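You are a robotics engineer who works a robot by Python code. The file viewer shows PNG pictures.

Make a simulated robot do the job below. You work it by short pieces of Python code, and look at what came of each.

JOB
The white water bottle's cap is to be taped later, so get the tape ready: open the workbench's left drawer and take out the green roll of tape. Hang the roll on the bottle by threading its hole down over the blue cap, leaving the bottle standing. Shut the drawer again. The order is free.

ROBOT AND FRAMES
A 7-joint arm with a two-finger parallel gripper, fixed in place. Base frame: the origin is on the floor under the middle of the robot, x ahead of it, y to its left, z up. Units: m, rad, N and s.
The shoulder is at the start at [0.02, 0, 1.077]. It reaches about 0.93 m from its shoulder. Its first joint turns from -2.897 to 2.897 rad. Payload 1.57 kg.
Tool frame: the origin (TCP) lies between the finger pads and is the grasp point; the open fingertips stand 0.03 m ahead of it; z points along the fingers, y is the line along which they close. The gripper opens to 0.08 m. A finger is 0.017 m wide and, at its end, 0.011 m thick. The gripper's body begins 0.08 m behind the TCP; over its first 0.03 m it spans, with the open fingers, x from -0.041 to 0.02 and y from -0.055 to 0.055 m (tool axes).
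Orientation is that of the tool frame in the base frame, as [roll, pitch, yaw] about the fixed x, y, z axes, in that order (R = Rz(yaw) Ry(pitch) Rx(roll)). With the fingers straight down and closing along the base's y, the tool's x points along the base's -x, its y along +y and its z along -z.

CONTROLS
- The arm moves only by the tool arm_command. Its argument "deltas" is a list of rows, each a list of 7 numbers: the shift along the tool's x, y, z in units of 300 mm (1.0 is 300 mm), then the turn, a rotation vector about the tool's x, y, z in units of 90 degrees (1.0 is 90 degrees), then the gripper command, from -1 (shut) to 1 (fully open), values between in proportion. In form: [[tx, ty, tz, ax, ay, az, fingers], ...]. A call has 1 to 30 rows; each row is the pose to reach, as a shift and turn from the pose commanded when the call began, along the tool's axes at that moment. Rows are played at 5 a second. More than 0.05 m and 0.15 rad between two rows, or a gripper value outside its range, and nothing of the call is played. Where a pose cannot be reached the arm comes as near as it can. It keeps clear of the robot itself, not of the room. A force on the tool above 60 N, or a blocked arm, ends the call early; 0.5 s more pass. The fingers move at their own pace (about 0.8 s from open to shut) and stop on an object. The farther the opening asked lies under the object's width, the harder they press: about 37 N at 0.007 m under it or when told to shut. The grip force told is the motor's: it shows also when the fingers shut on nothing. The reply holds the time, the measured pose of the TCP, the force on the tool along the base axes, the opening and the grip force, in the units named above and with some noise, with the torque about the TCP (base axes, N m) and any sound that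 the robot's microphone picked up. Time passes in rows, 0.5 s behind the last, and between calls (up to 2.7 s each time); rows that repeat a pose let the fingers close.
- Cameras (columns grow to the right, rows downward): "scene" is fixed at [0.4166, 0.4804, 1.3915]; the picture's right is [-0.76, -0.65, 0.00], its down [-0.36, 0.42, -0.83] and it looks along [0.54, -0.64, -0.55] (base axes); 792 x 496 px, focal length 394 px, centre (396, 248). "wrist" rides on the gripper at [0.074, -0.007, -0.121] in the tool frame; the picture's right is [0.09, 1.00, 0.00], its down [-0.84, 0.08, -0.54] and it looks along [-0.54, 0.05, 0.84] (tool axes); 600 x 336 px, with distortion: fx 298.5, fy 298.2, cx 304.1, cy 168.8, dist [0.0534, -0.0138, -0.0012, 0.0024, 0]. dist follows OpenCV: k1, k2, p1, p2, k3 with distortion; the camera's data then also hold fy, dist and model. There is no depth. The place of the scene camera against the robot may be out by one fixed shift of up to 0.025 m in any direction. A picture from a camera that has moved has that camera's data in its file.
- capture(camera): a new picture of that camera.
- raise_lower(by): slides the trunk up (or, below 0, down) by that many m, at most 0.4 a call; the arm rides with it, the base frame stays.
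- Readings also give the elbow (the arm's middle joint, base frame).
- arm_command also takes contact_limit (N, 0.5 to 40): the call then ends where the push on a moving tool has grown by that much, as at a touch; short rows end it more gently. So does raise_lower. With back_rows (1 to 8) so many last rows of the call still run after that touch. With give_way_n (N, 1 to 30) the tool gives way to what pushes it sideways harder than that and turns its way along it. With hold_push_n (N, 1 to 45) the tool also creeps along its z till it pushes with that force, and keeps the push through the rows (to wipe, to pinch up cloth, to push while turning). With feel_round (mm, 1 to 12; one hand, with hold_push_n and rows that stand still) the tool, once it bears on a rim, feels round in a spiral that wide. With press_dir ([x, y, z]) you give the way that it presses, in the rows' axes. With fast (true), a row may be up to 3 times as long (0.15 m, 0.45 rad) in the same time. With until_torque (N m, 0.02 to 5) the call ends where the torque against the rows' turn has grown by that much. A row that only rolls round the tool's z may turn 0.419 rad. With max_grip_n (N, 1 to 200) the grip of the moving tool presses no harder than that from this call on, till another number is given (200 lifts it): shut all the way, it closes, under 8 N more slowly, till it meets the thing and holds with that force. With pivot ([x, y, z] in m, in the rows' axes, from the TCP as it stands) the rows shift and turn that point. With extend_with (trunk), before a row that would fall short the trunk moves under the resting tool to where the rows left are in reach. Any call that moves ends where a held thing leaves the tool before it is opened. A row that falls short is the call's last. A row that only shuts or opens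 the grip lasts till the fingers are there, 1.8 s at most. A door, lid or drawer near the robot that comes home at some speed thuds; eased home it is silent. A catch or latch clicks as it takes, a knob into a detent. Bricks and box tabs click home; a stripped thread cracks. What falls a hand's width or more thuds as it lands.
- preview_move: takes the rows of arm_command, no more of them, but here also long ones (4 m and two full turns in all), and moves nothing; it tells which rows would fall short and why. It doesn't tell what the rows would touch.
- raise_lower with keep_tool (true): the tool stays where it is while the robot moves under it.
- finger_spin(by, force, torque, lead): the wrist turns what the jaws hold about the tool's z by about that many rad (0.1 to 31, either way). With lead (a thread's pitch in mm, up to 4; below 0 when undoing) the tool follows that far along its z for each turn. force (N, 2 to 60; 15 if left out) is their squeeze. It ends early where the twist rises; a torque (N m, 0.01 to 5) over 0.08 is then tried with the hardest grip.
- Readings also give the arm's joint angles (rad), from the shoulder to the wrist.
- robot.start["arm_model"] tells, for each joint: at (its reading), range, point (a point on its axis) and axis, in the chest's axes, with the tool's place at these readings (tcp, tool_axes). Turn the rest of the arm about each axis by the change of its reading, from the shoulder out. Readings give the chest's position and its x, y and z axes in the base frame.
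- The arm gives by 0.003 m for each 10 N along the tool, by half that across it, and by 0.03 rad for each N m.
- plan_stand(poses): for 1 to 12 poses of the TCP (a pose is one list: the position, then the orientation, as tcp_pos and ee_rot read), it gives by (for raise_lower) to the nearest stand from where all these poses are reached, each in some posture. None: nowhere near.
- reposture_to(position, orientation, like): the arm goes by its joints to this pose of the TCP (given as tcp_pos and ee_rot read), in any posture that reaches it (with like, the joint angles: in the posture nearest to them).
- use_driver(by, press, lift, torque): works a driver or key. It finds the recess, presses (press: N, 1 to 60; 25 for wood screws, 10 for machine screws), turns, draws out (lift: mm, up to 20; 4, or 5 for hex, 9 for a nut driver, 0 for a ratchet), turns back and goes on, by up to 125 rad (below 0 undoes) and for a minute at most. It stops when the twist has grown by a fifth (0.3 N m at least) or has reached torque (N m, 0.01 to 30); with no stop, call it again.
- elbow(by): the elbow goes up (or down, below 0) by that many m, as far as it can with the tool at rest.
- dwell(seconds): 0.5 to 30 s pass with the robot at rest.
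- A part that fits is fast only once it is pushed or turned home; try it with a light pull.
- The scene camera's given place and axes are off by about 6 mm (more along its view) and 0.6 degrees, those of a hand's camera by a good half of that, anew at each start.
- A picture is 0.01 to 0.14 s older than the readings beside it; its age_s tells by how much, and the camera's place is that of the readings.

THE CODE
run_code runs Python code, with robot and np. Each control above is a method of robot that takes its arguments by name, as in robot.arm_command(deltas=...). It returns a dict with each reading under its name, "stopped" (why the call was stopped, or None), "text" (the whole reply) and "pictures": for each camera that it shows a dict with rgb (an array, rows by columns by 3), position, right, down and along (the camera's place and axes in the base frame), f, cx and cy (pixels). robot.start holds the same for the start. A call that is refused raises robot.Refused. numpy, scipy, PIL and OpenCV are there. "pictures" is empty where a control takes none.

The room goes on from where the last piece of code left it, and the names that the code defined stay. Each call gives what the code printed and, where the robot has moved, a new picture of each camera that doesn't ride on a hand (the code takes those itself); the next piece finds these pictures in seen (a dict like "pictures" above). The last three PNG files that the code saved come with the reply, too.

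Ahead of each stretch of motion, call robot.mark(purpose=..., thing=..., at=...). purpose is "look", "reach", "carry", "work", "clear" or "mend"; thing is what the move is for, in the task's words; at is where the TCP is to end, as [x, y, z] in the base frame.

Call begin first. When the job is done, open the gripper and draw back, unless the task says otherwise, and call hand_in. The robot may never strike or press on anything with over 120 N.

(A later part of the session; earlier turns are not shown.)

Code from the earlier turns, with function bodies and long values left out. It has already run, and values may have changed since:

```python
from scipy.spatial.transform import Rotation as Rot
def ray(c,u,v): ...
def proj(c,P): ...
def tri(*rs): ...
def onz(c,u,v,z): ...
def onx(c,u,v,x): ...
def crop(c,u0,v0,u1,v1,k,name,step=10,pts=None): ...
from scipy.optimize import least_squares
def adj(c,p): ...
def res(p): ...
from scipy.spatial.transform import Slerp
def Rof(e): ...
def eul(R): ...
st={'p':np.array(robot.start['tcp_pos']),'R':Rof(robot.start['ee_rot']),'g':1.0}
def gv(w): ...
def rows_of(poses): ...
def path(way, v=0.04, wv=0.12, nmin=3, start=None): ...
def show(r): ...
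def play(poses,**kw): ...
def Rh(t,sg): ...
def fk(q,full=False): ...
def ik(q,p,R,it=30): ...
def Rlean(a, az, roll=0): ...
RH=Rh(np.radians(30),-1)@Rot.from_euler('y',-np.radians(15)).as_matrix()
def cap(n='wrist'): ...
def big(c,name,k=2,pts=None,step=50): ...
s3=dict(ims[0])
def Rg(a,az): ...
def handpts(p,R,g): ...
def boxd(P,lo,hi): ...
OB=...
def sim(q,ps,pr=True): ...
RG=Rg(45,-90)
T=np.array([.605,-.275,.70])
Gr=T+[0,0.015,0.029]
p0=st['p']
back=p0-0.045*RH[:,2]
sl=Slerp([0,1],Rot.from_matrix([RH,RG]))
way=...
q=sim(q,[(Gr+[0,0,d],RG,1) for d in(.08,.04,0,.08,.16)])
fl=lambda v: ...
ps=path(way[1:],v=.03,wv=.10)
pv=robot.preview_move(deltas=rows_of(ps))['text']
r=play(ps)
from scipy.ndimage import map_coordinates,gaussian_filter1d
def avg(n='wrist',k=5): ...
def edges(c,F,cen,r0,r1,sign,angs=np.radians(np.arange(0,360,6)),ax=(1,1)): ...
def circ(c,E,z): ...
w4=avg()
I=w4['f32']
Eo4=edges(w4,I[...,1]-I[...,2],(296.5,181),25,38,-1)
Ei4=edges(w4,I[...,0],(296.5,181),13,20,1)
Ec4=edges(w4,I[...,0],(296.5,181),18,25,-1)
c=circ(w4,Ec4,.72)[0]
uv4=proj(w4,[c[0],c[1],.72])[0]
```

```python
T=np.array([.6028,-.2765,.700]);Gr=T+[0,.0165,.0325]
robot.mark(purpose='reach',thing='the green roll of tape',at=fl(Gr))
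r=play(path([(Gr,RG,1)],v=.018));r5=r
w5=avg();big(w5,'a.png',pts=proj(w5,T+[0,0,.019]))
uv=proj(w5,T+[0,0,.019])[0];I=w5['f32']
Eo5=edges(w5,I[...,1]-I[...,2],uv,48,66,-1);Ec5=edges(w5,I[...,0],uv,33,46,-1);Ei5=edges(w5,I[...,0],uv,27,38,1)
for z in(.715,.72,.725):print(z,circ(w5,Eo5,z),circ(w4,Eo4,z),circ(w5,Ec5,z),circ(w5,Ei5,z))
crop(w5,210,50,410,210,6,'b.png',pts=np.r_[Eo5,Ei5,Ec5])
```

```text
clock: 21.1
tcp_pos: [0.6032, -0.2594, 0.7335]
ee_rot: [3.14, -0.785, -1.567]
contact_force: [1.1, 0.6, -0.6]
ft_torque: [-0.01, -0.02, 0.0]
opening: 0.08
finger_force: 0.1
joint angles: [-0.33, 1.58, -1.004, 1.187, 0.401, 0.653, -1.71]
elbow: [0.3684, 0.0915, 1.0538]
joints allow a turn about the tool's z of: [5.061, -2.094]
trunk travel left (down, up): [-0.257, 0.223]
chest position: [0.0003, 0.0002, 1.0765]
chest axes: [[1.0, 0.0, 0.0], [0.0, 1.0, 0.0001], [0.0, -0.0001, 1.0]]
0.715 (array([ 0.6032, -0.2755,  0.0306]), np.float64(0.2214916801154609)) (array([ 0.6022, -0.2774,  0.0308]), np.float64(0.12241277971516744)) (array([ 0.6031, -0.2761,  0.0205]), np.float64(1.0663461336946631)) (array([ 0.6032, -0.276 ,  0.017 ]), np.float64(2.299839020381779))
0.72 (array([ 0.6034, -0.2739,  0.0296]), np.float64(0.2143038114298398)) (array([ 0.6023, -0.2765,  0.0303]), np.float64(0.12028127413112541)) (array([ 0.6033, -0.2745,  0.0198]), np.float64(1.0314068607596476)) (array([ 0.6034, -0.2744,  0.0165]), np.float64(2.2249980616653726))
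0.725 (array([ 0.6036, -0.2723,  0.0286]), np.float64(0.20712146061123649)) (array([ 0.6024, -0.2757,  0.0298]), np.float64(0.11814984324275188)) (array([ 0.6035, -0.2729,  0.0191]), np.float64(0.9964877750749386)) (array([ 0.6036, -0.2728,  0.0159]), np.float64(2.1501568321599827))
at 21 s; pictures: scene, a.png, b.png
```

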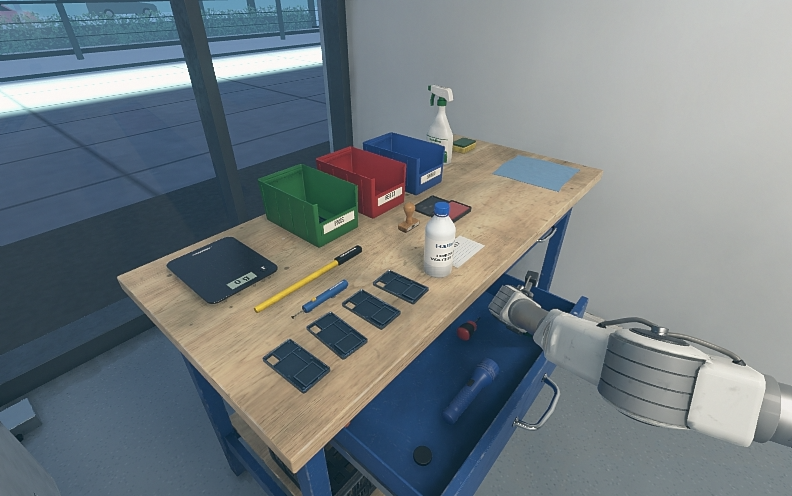

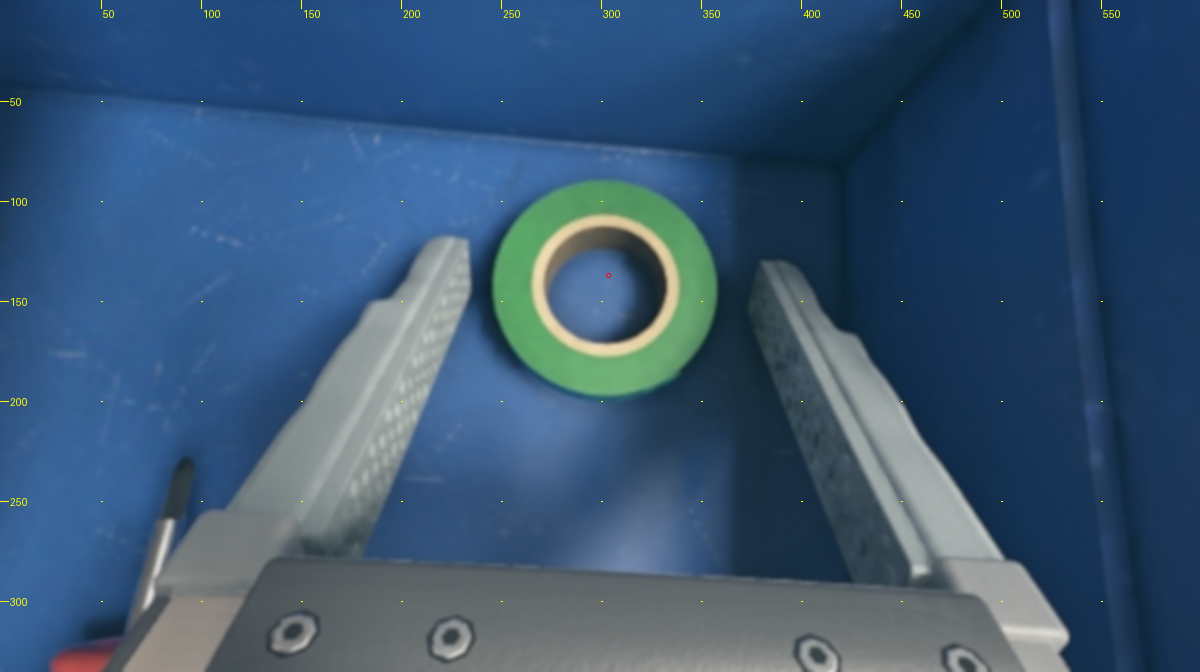

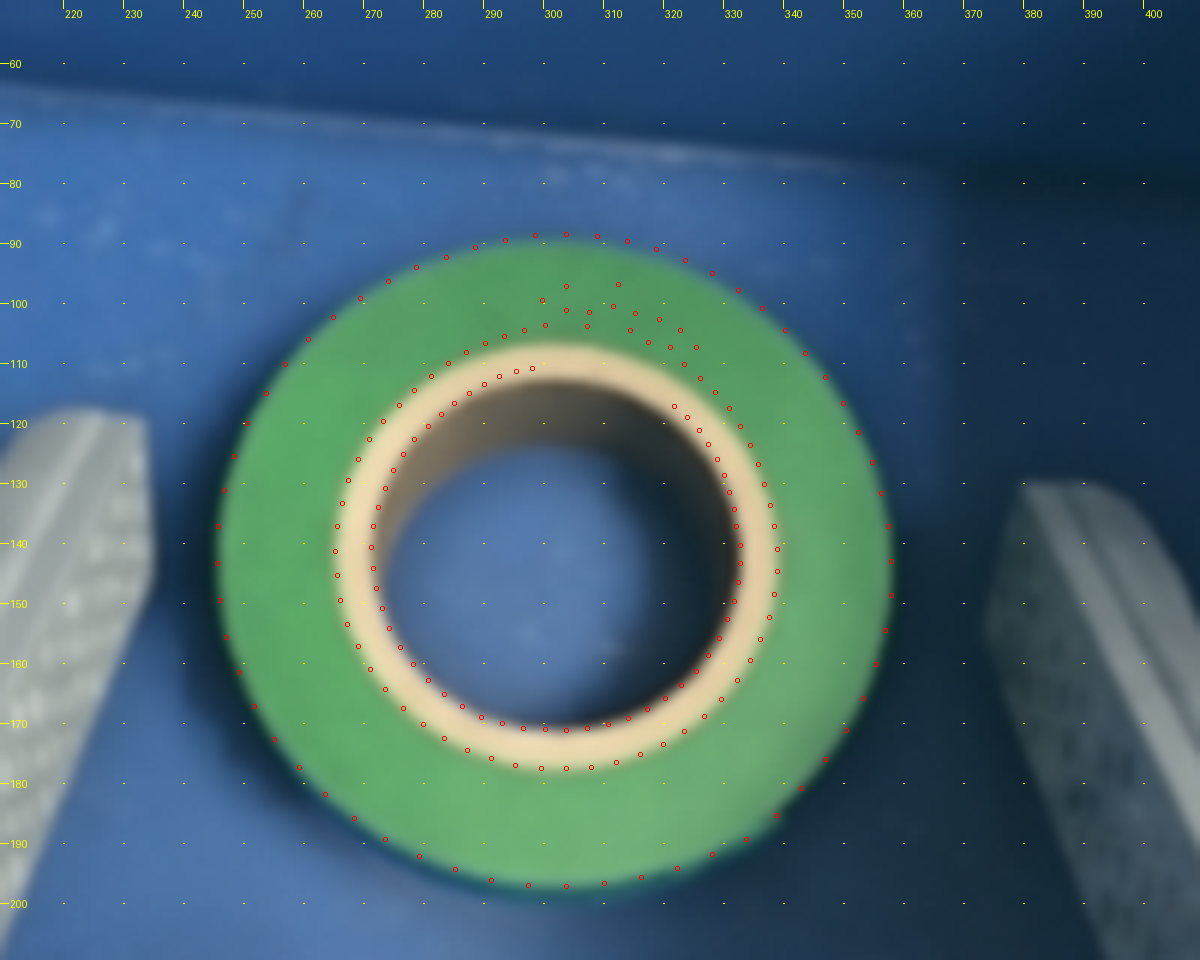

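```python
uv=(302,142)
Ec5=edges(w5,I[...,0],uv,33,42,-1);Ei5=edges(w5,I[...,0],uv,27,34,1)
for z in(.71,.713,.716):print(z,circ(w5,Eo5,z)[0]*1e3,circ(w4,Eo4,z)[0]*1e3,(circ(w5,Ec5,z)[0]+circ(w5,Ei5,z)[0])*500,(circ(w4,Ec4,z)[0]+circ(w4,Ei4,z)[0])*500,circ(w5,Ei5,z)[0]*1e3)
R5=Rof(r5['ee_rot']);p5=np.array(r5['tcp_pos'])
print(R5.T@(w5['position']-p5))
print(proj(w5,np.array([p5+R5@[x,y,.03] for y in(-.04,.04) for x in(.0085,-.0085)])))
e=onz(w5,301.5,112.7,.713);o,d=ray(w5,301,123.8);print(e,o+d*(e[1]-o[1])/d[1])
print('floor corner',tri(ray(w5,421,81),ray(w4,368,141)))
print('scratch',tri(ray(w5,213,239),ray(w4,246,235.5)))
```

```text
0.71 [ 602.982  -277.0805   31.5679] [ 602.005  -278.2741   31.3684] [ 603.1054 -276.9882   18.9589] [ 602.033  -278.3657   18.8371] [ 603.1454 -276.9896   17.2173]
0.713 [ 603.0959 -276.1324   30.9786] [ 602.0931 -277.7551   31.0466] [ 603.2174 -276.0414   18.6047] [ 602.1209 -277.8459   18.6438] [ 603.2566 -276.0427   16.8957]
0.716 [ 603.2098 -275.1842   30.3893] [ 602.1813 -277.2362   30.7248] [ 603.3293 -275.0945   18.2506] [ 602.2087 -277.3261   18.4505] [ 603.3678 -275.0958   16.5741]
[ 0.0735 -0.0058 -0.1204]
[[229.6967 113.1389]
 [231.0218 141.4242]
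 [377.4043 126.0573]
 [370.6315 153.0437]]
[ 0.6049 -0.2928  0.713 ] [ 0.6043 -0.2928  0.6957]
floor corner (array([ 0.5265, -0.3324,  0.6903]), [0.0002771921762754636, 0.00027719217627547506])
scratch (array([ 0.6475, -0.2213,  0.7001]), [0.0009422786671266395, 0.0009422786671265798])
at 21 s; pictures: none, as the robot has not moved
```

```python
Gr=st['p']+[.0015,-.0058,-.008]
robot.mark(purpose='reach',thing='the green roll of tape',at=fl(Gr))
r=play(path([(Gr,RG,1)],v=.02),contact_limit=5)
if not r['stopped']:
    r=play([(Gr,RG,-1)],max_grip_n=25)
r6=r;w6=avg();big(w6,'a.png')
```

```text
clock: 22.5
tcp_pos: [0.603, -0.265, 0.7238]
ee_rot: [3.14, -0.785, -1.567]
contact_force: [-0.2, 0.3, -0.4]
ft_torque: [-0.01, 0.01, 0.0]
opening: 0.08
finger_force: 0.1
joint angles: [-0.311, 1.597, -1.0, 1.159, 0.4, 0.653, -1.703]
elbow: [0.3716, 0.0833, 1.0484]
joints allow a turn about the tool's z of: [5.061, -1.92]
trunk travel left (down, up): [-0.257, 0.223]
chest position: [0.0003, 0.0003, 1.0765]
chest axes: [[1.0, 0.0, 0.0], [0.0, 1.0, 0.0], [0.0, 0.0, 1.0]]
clock: 23.7
tcp_pos: [0.6041, -0.265, 0.7248]
ee_rot: [-3.141, -0.786, -1.574]
contact_force: [0.2, -0.3, 0.5]
mean force: [0.02, -0.06, 0.19]
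ft_torque: [-0.03, -0.01, -0.03]
opening: 0.0597
finger_force: 22.2
joint angles: [-0.309, 1.599, -1.002, 1.152, 0.398, 0.663, -1.696]
elbow: [0.3716, 0.0833, 1.0484]
joints allow a turn about the tool's z of: [5.061, -1.92]
trunk travel left (down, up): [-0.257, 0.223]
chest position: [0.0003, 0.0003, 1.0765]
chest axes: [[1.0, 0.0, 0.0], [0.0, 1.0, 0.0], [0.0, 0.0, 1.0]]
at 24 s; pictures: scene, a.png
```

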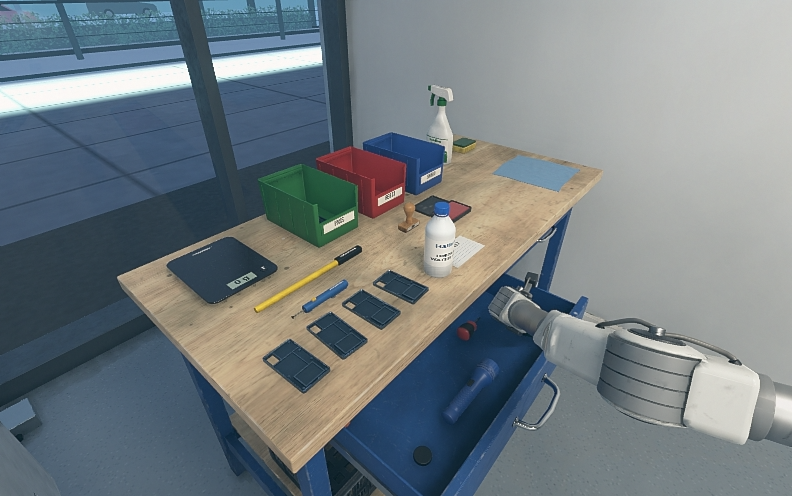

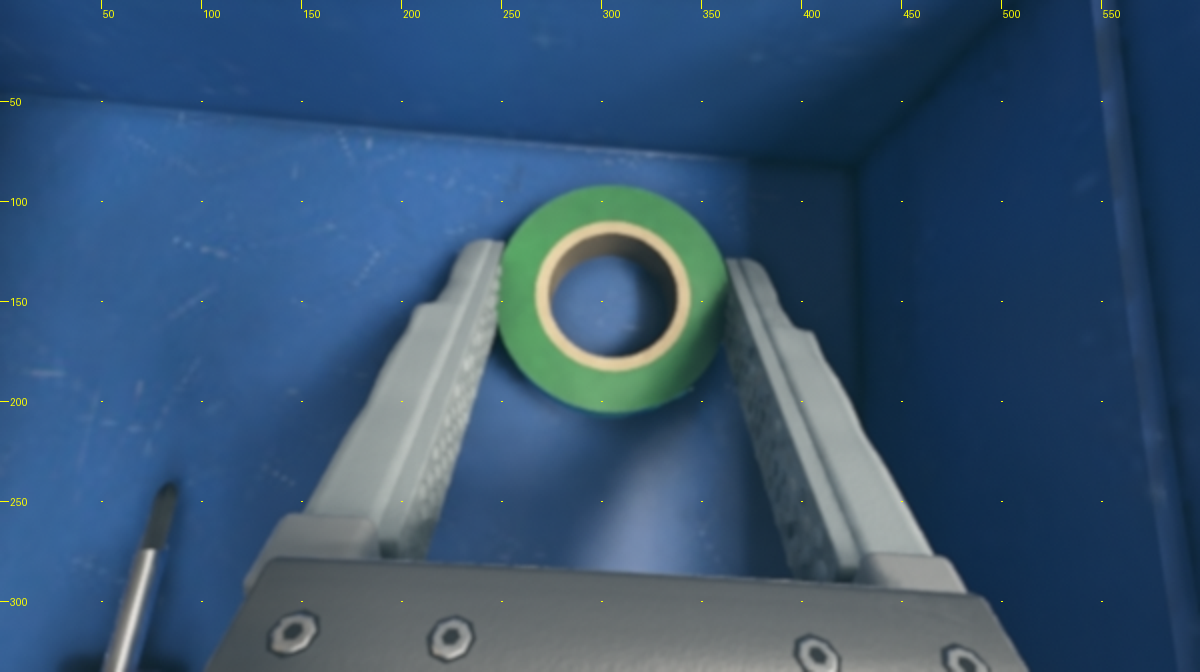

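```python
def rollfit(c,uv=(305.5,147.5)):
    I=c['f32']
    return edges(c,I[...,0],uv,34,43,-1),edges(c,I[...,0],uv,28,36,1)
Ec6,Ei6=rollfit(w6)
from scipy.optimize import brentq
RM=0.01868
def rolltop(c,Ec,Ei,z0):
    z=brentq(lambda z:(circ(c,Ec,z)[0][2]+circ(c,Ei,z)[0][2])/2-RM,z0-.03,z0+.03);x=(circ(c,Ec,z)[0]+circ(c,Ei,z)[0])/2
    return np.array([x[0],x[1],z])
rt=rolltop(w6,Ec6,Ei6,.712);R6=Rof(r6['ee_rot']);top_t=R6.T@(rt-np.array(r6['tcp_pos']));print(rt,top_t,Ec6.mean(0))
AZ=-35;RB=Rg(45,AZ);ua=np.array([np.cos(np.radians(AZ)),np.sin(np.radians(AZ)),0])
C=np.array([.801,-.151,1.02])
over=lambda C,h:C+[0,0,h+.019]-RB@top_t
P1=over(C,.03)-.075*ua
ps=path([(Gr+[0,0,.07],RG,-1),(Gr+[0,0,.16],RG,-1),(np.array([.635,-.215,1.02]),Rg(45,-68),-1),(P1,RB,-1)],v=.025,wv=.09)
print(len(ps));q=sim(np.array(r6['joint angles']),ps)
pv=robot.preview_move(deltas=rows_of(ps+[(over(C,.01),RB,-1),(over(C,-.025),RB,-1)]))['text'];print(pv)
assert 'every row' in pv and min(boxd(handpts(p,R,.5),*v) for p,R,g in ps for v in OB.values())>.015
robot.mark(purpose='carry',thing="the green roll of tape, onto the bottle's blue cap",at=fl(over(C,-.02)))
r=play(ps);r7=r
w7=avg();s7=avg('scene');big(w7,'a.png',pts=proj(w7,C))
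```

```text
[ 0.6029 -0.2766  0.7121] [-0.0008  0.0012  0.0172] [305.7363 147.5484]
22
[ 0.6043 -0.2658  0.7314] [-0.31  1.59 -1.    1.16  0.4   0.66 -1.71] 0.623 {'front': 0.02, 'top': 0.034, 'side': 0.027}
[ 0.6043 -0.2658  0.7452] [-0.32  1.56 -1.01  1.18  0.39  0.66 -1.72] 0.619 {'front': 0.02, 'top': 0.034, 'side': 0.027}
[ 0.6043 -0.2658  0.7659] [-0.33  1.51 -1.01  1.22  0.38  0.67 -1.75] 0.614 {'front': 0.02, 'top': 0.034, 'side': 0.027}
[ 0.6043 -0.2658  0.7901] [-0.34  1.47 -1.02  1.25  0.37  0.68 -1.78] 0.608 {'front': 0.02, 'top': 0.034, 'side': 0.027}
[ 0.6043 -0.2658  0.8144] [-0.35  1.42 -1.03  1.27  0.36  0.69 -1.8 ] 0.603 {'front': 0.027, 'top': 0.034, 'side': 0.027}
[ 0.6043 -0.2658  0.8389] [-0.36  1.37 -1.04  1.3   0.35  0.71 -1.83] 0.6 {'top': 0.034, 'side': 0.039}
[ 0.6043 -0.2658  0.8631] [-0.36  1.33 -1.06  1.31  0.34  0.73 -1.85] 0.597 {}
[ 0.6043 -0.2658  0.8867] [-0.37  1.29 -1.07  1.32  0.33  0.74 -1.87] 0.594 {}
[ 0.6057 -0.2633  0.9109] [-0.39  1.23 -1.07  1.37  0.31  0.7  -1.94] 0.585 {}
[ 0.6091 -0.2573  0.9361] [-0.41  1.16 -1.07  1.41  0.29  0.67 -2.01] 0.578 {}
[ 0.6142 -0.2486  0.9608] [-0.44  1.1  -1.08  1.43  0.27  0.65 -2.07] 0.573 {}
[ 0.6204 -0.2381  0.9838] [-0.46  1.05 -1.07  1.44  0.25  0.64 -2.12] 0.571 {}
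[ 0.6275 -0.2267  1.0038] [-0.47  1.   -1.07  1.45  0.23  0.63 -2.17] 0.569 {}
[ 0.6348 -0.2153  1.0196] [-0.49  0.96 -1.06  1.45  0.22  0.62 -2.21] 0.569 {}
[ 0.6434 -0.2031  1.0326] [-0.5   0.91 -1.04  1.46  0.2   0.59 -2.28] 0.567 {}
[ 0.6545 -0.189   1.0448] [-0.5   0.87 -1.01  1.46  0.19  0.56 -2.35] 0.568 {}
[ 0.6676 -0.1729  1.0559] [-0.49  0.84 -0.97  1.44  0.18  0.55 -2.41] 0.572 {}
[ 0.6827 -0.1552  1.0657] [-0.48  0.82 -0.92  1.41  0.18  0.54 -2.47] 0.578 {}
[ 0.6993 -0.1361  1.0735] [-0.46  0.8  -0.87  1.37  0.18  0.54 -2.53] 0.586 {}
[ 0.7146 -0.1186  1.0786] [-0.44  0.79 -0.82  1.32  0.18  0.54 -2.59] 0.594 {}
[ 0.7253 -0.1065  1.0809] [-0.42  0.8  -0.79  1.29  0.18  0.54 -2.62] 0.6 {}
[ 0.7307 -0.1003  1.0817] [-0.41  0.8  -0.77  1.27  0.19  0.54 -2.64] 0.603 {}
every row is in reach
clock: 28.5
tcp_pos: [0.7296, -0.1008, 1.0836]
ee_rot: [-3.141, -0.782, -0.61]
contact_force: [-0.1, 0.2, -0.1]
ft_torque: [-0.02, -0.03, 0.01]
opening: 0.0597
finger_force: 21.8
joint angles: [-0.419, 0.798, -0.777, 1.274, 0.197, 0.543, -2.651]
elbow: [0.2809, 0.0929, 1.3073]
joints allow a turn about the tool's z of: [6.109, -1.047]
trunk travel left (down, up): [-0.257, 0.223]
chest position: [0.0004, 0.0003, 1.0767]
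chest axes: [[1.0, 0.0, -0.0001], [0.0, 1.0, 0.0], [0.0001, 0.0, 1.0]]
at 29 s; pictures: scene, a.png
```

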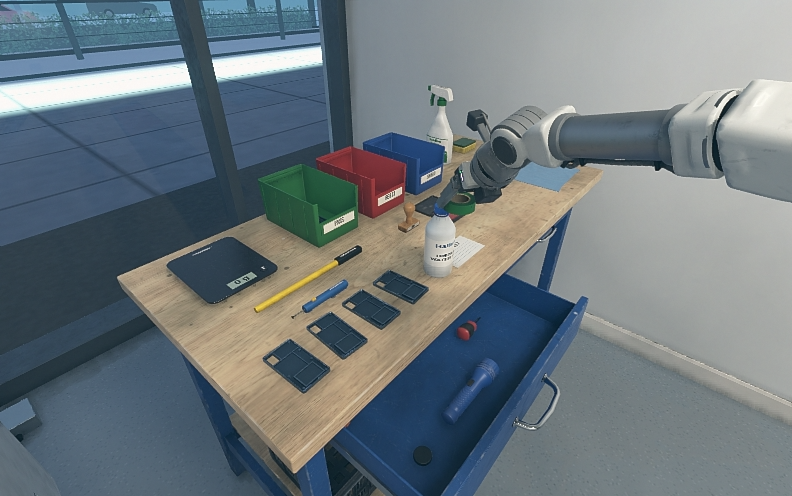

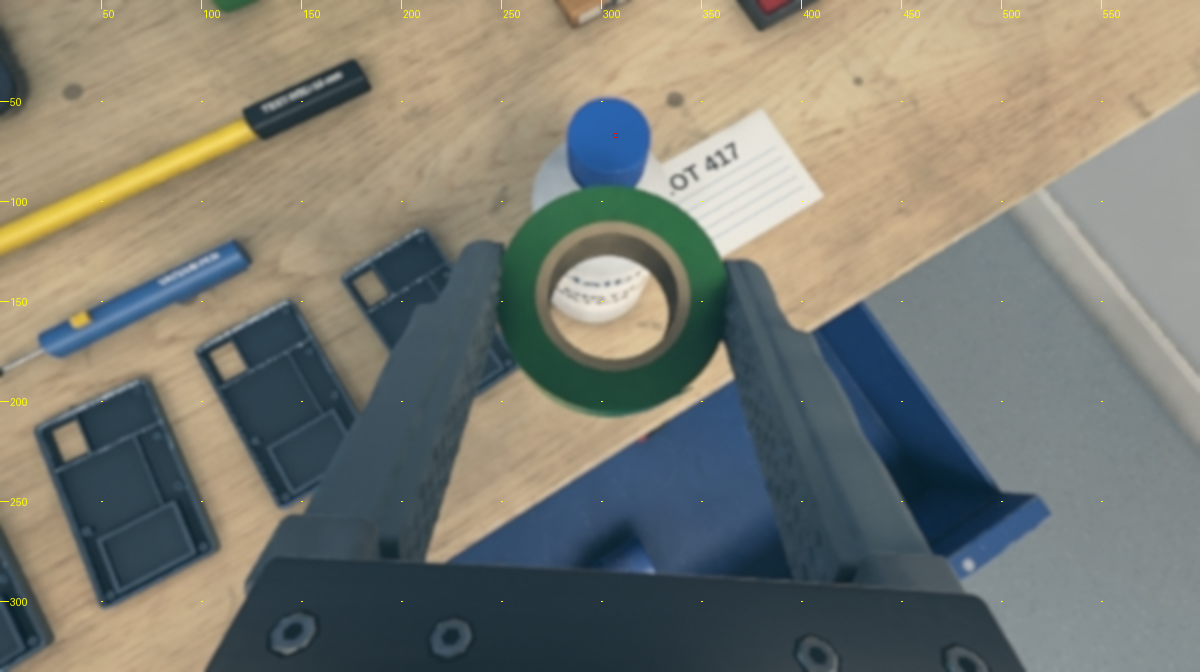

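```python
I=w7['f32']
Ecap7=edges(w7,I[...,2]-I[...,0],(303.5,69),16,25,-1,angs=np.radians(np.arange(175,366,5)))
for z in(1.01,1.015,1.02,1.025):print(z,circ(w7,Ecap7,z))
c=circ(w7,Ecap7,1.02)[0];uv7=proj(w7,[c[0],c[1],1.02])[0]
print(uv7,tri(ray(w7,*uv7),ray(s3,441.7,204.9)))
print('paper',tri(ray(w7,411,97),ray(s3,484.3,245.5)),tri(ray(w7,381.5,54),ray(s3,460,235.3)))
R7=Rof(r7['ee_rot']);rt7=np.array(r7['tcp_pos'])+R7@top_t;print('roll top',rt7)
th=np.radians(np.arange(0,360,15));ring=lambda c,r:np.array([c+[r*np.cos(t),r*np.sin(t),0] for t in th])
crop(w7,240,35,370,215,6,'a.png',pts=np.r_[Ecap7,Ec6,Ei6])
crop(s7,420,170,500,240,12,'b.png',pts=proj(s7,np.r_[ring(rt7,.031),ring(rt7-[0,0,.019],.031)]))
```

```text
1.01 (array([ 0.8066, -0.1525,  0.0161]), np.float64(0.12290139326337539))
1.015 (array([ 0.8043, -0.1507,  0.0157]), np.float64(0.11995308902585447))
1.02 (array([ 0.8019, -0.1489,  0.0153]), np.float64(0.11700689734683392))
1.025 (array([ 0.7996, -0.1471,  0.0149]), np.float64(0.11406279814029617))
[304.1726  67.5088] (array([ 0.8015, -0.1482,  1.0216]), [0.0003625988497430659, 0.00036259884974316635])
paper (array([ 0.7728, -0.3138,  0.851 ]), [0.0001899758950196289, 0.00018997589501967474]) (array([ 0.8459, -0.3136,  0.8521]), [8.385759371638642e-05, 8.385759371646792e-05])
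roll top [ 0.7384 -0.1084  1.0709]
at 29 s; pictures: a.png, b.png
```

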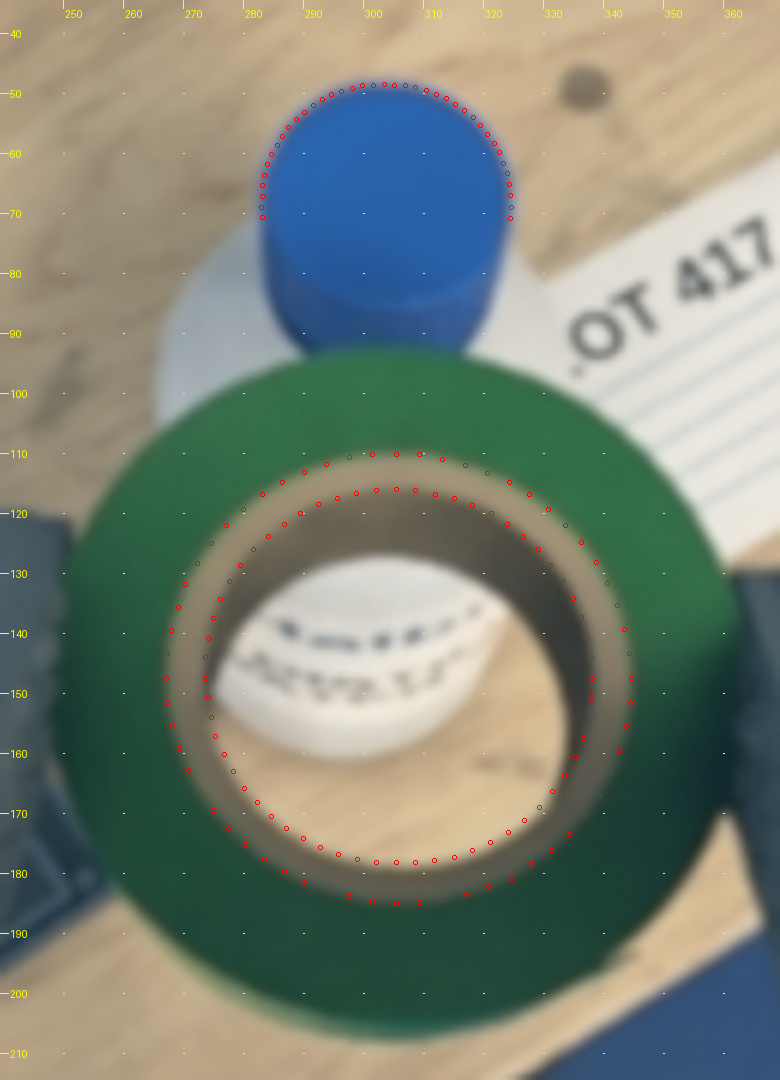

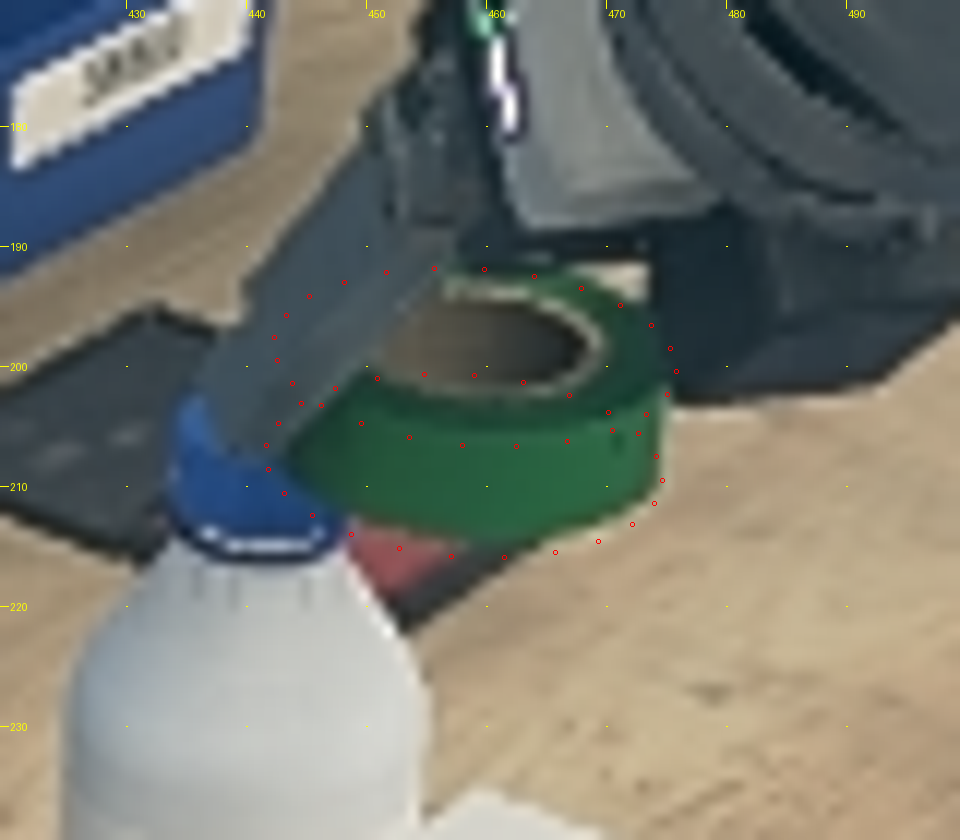

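```python
C=np.array([.8015,-.1485,1.021])
r=play(path([(over(C,.024)-.02*ua,RB,-1),(over(C,.009),RB,-1)],v=.015));r8=r
w8=avg();s8=avg('scene')
rt8=np.array(r8['tcp_pos'])+Rof(r8['ee_rot'])@top_t;print('roll top',rt8,st['p'])
crop(w8,240,85,370,215,8,'a.png',pts=proj(w8,ring(C,.0152)))
crop(s8,405,165,485,235,12,'b.png',pts=proj(s8,np.r_[ring(rt8,.031),ring(rt8-[0,0,.019],.031)]))
```

```text
clock: 30.7
tcp_pos: [0.792, -0.1408, 1.0627]
ee_rot: [-3.14, -0.782, -0.612]
contact_force: [-0.4, -0.3, -0.4]
ft_torque: [0.01, 0.02, -0.01]
opening: 0.0597
finger_force: 22.1
joint angles: [-0.199, 0.991, -0.677, 0.904, 0.23, 0.66, -2.669]
elbow: [0.336, 0.042, 1.2528]
joints allow a turn about the tool's z of: [5.934, -0.698]
trunk travel left (down, up): [-0.257, 0.223]
chest position: [0.0004, 0.0003, 1.0767]
chest axes: [[1.0, 0.0, -0.0001], [0.0, 1.0, 0.0], [0.0001, 0.0, 1.0]]
roll top [ 0.8008 -0.1484  1.05  ] [ 0.7927 -0.1408  1.0617]
at 31 s; pictures: scene, a.png, b.png
```

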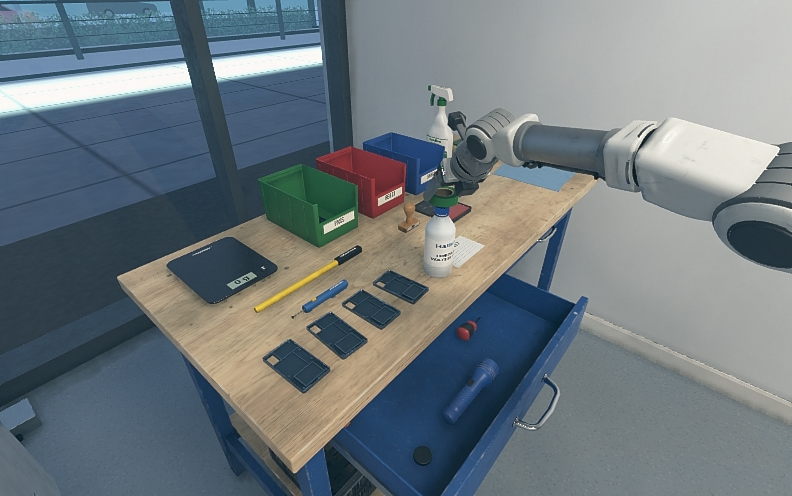

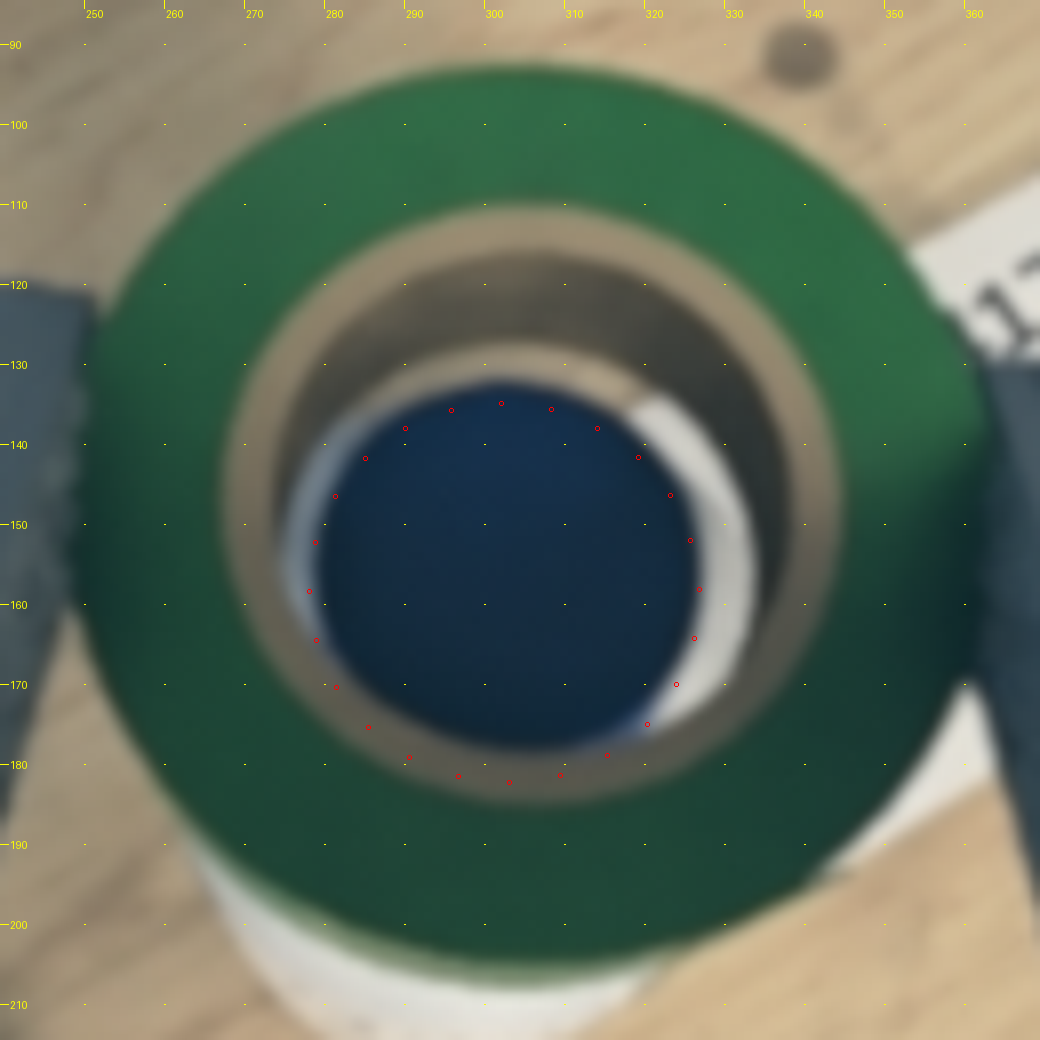

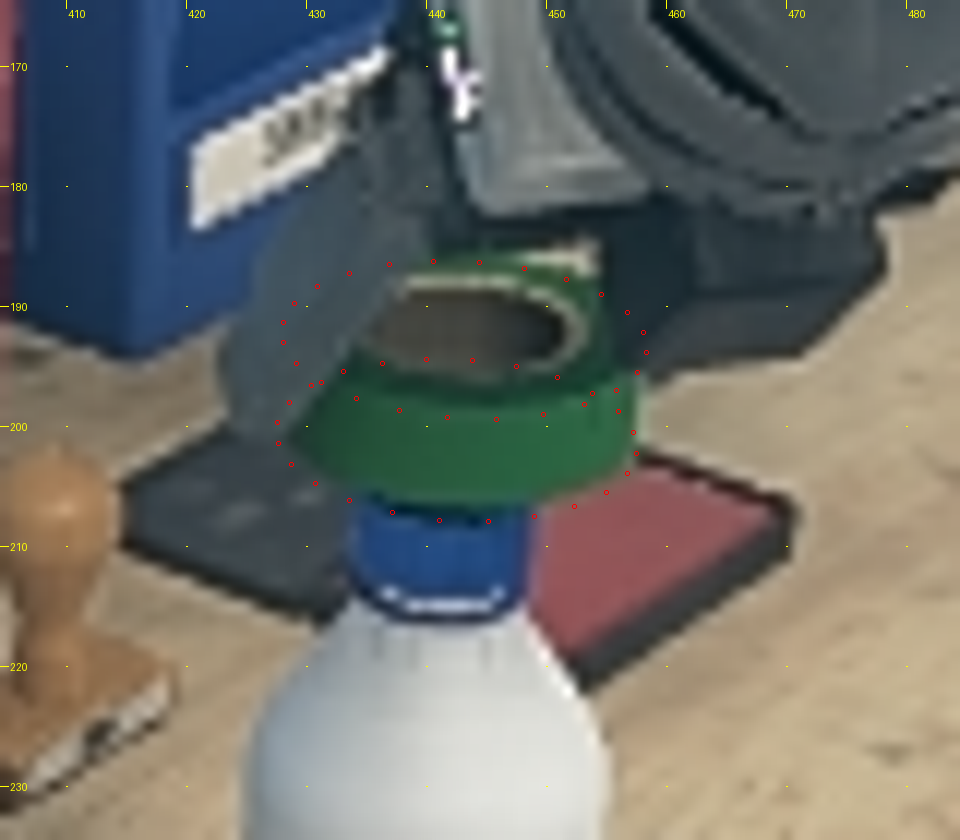

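```python
I=w8['f32'];A=np.radians(np.arange(175,380,5))
Ecap8=edges(w8,I[...,0],(303,156),21,27,1,angs=A)
Eb8=edges(w8,I[...,1],(304,156),26,31.5,-1,angs=np.radians(np.arange(195,375,5)))
for z in(1.012,1.015,1.018,1.021):print(z,circ(w8,Ecap8,z)[0]*1e3,circ(w7,Ecap7,z)[0]*1e3)
for h in(.015,.017,.019):print(h,circ(w8,Eb8,rt8[2]-h)[0]*1e3)
print(rolltop(w8,Ec6,Ei6,1.05)*1e3,rolltop(w7,Ec6,Ei6,1.07)*1e3,w8['position'])
print('knot',tri(ray(w7,337,49),ray(w8,339.4,91.3)))
print('cap bottom',onx(s3,441.3,204.9,.802),onx(s3,441,212.9,.802))
```

```text
1.012 [ 804.672  -151.453    15.9433] [ 805.6944 -151.7977   15.9079]
1.015 [ 804.0999 -150.8894   15.6906] [ 804.279  -150.7087   15.6794]
1.018 [ 803.5279 -150.3257   15.4379] [ 802.8636 -149.6197   15.451 ]
1.021 [ 802.9558 -149.762    15.1852] [ 801.4482 -148.5307   15.2225]
0.015 [ 799.7206 -147.5784   17.085 ]
0.017 [ 800.0949 -147.9595   17.2906]
0.019 [ 800.4693 -148.3406   17.4962]
[ 800.5392 -148.0287 1050.5558] [ 739.0254 -108.19   1069.8784] [ 0.7686 -0.1159  1.2012]
knot (array([ 0.8867, -0.2684,  0.8434]), [0.00022947576107952715, 0.00022947576107976557])
cap bottom [ 0.802  -0.1468  1.0221] [ 0.802  -0.1479  1.0027]
at 31 s; pictures: none, as the robot has not moved
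```

```python
p=st['p']
r=play([(p+[.0017,-.0012,-.003],RB,-1),(p+[.003,-.0023,-.0065],RB,-1),(p+[.003,-.0023,-.011],RB,-1)],contact_limit=3);r9=r
w9=avg();s9=avg('scene')
rt9=rolltop(w9,Ec6,Ei6,1.04);print(rt9*1e3)
I=w9['f32'];Ecap9=edges(w9,I[...,0],(303.5,158.5),23,28.5,1,angs=A)
for z in(1.012,1.015,1.018,1.021):print(z,circ(w9,Ecap9,z)[0]*1e3)
crop(w9,240,85,370,215,8,'a.png',pts=Ecap9)
crop(s9,405,165,485,235,12,'b.png')
```

```text
clock: 31.8
tcp_pos: [0.7951, -0.1435, 1.0513]
ee_rot: [-3.141, -0.782, -0.612]
contact_force: [0.5, -0.5, -0.7]
ft_torque: [-0.01, 0.0, 0.03]
opening: 0.0597
finger_force: 21.9
joint angles: [-0.202, 1.021, -0.707, 0.894, 0.278, 0.651, -2.686]
elbow: [0.3391, 0.0417, 1.245]
joints allow a turn about the tool's z of: [5.934, -0.698]
trunk travel left (down, up): [-0.257, 0.223]
chest position: [0.0003, 0.0003, 1.0769]
chest axes: [[1.0, 0.0, 0.0], [0.0, 1.0, 0.0], [0.0, 0.0, 1.0]]
[ 803.2649 -150.9954 1037.4896]
1.012 [ 803.4629 -151.7925   15.8502]
1.015 [ 802.9169 -151.2342   15.5804]
1.018 [ 802.371  -150.6759   15.3107]
1.021 [ 801.8251 -150.1176   15.0409]
at 32 s; pictures: scene, a.png, b.png
```

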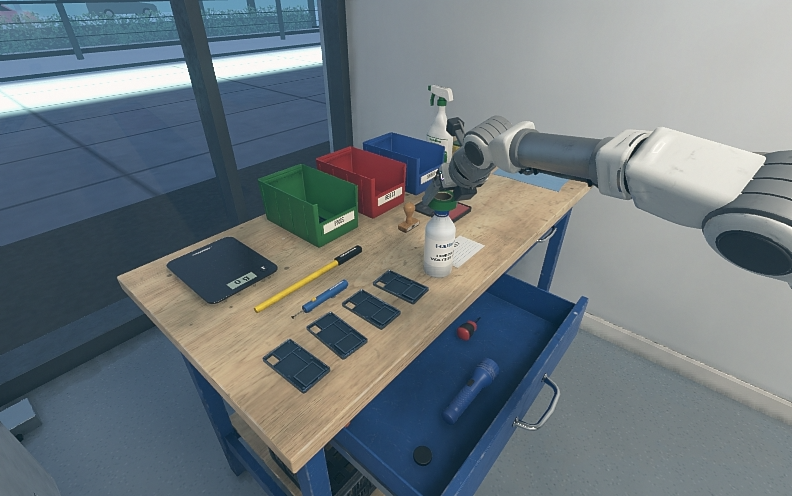

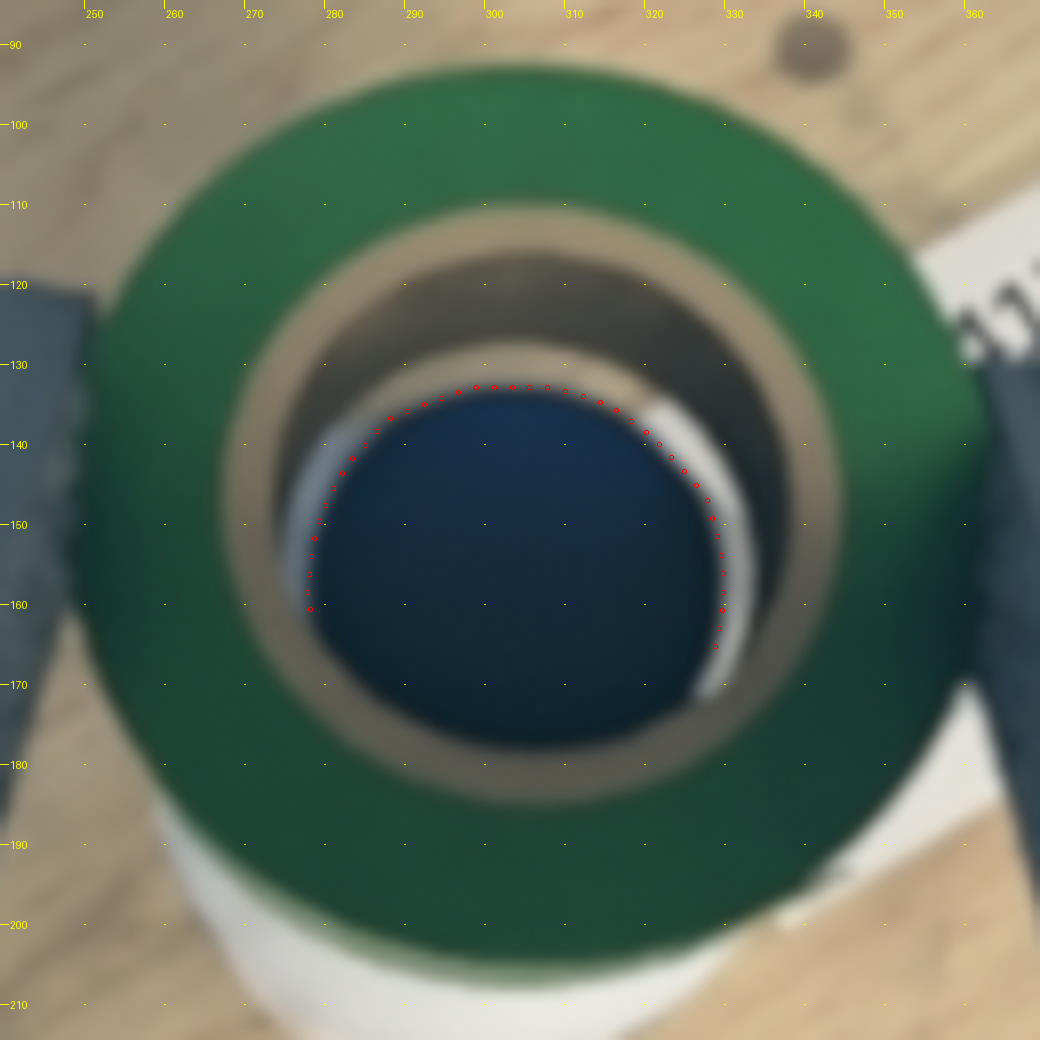

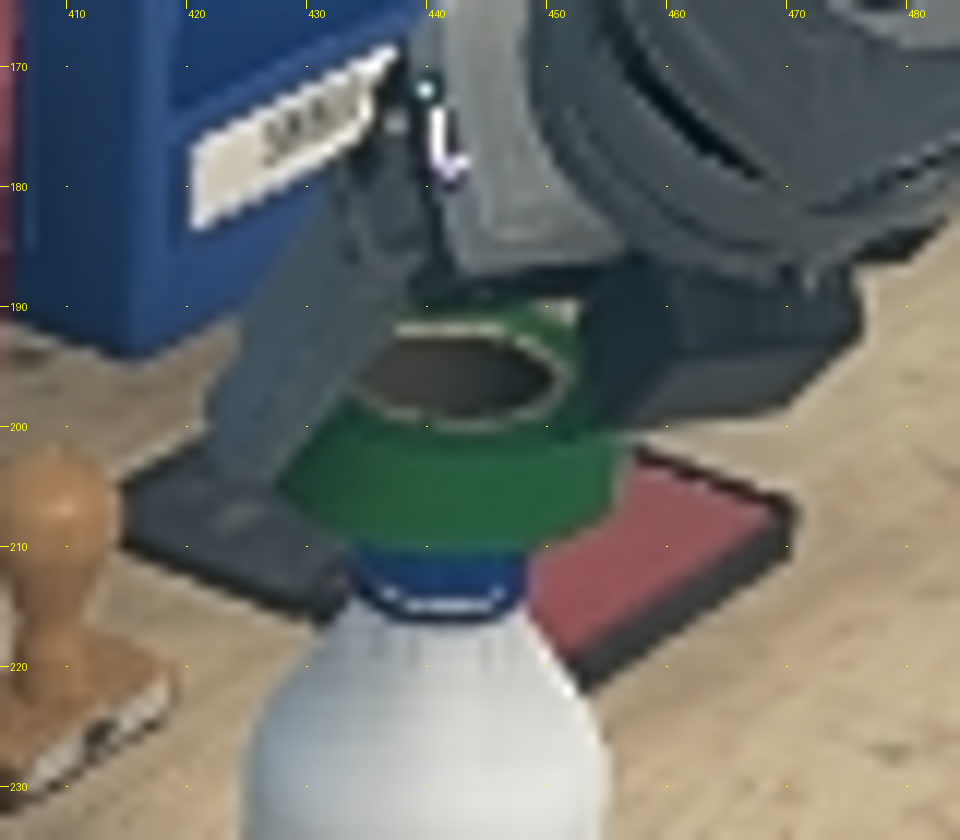

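```python
p=st['p']
ds=[.002,.005,.008,.011,.014,.017,.019,.021,.0225,.024,.0255,.027,.0285,.030]
robot.mark(purpose='carry',thing="thread the green roll down over the bottle's blue cap",at=fl(p-[0,0,.026]))
r=play([(p+[-.0003,0,-d],RB,-1) for d in ds],contact_limit=3);r10=r
w10=avg();s10=avg('scene')
print(rolltop(w10,Ec6,Ei6,1.02)*1e3)
crop(w10,220,65,390,235,6,'a.png',pts=Ec6)
crop(s10,400,170,490,290,9,'b.png')
```

```text
clock: 34.9
tcp_pos: [0.7953, -0.1422, 1.0229]
ee_rot: [-3.14, -0.782, -0.612]
contact_force: [-1.2, 0.7, 0.8]
ft_torque: [0.0, 0.02, 0.01]
opening: 0.0597
finger_force: 21.9
joint angles: [-0.206, 1.045, -0.693, 0.935, 0.272, 0.588, -2.674]
elbow: [0.3447, 0.0458, 1.2362]
joints allow a turn about the tool's z of: [6.109, -0.873]
trunk travel left (down, up): [-0.257, 0.223]
chest position: [0.0002, 0.0004, 1.0769]
chest axes: [[1.0, 0.0, 0.0002], [0.0, 1.0, -0.0001], [-0.0002, 0.0001, 1.0]]
[ 804.134  -151.6226 1009.6372]
at 35 s; pictures: scene, a.png, b.png
```

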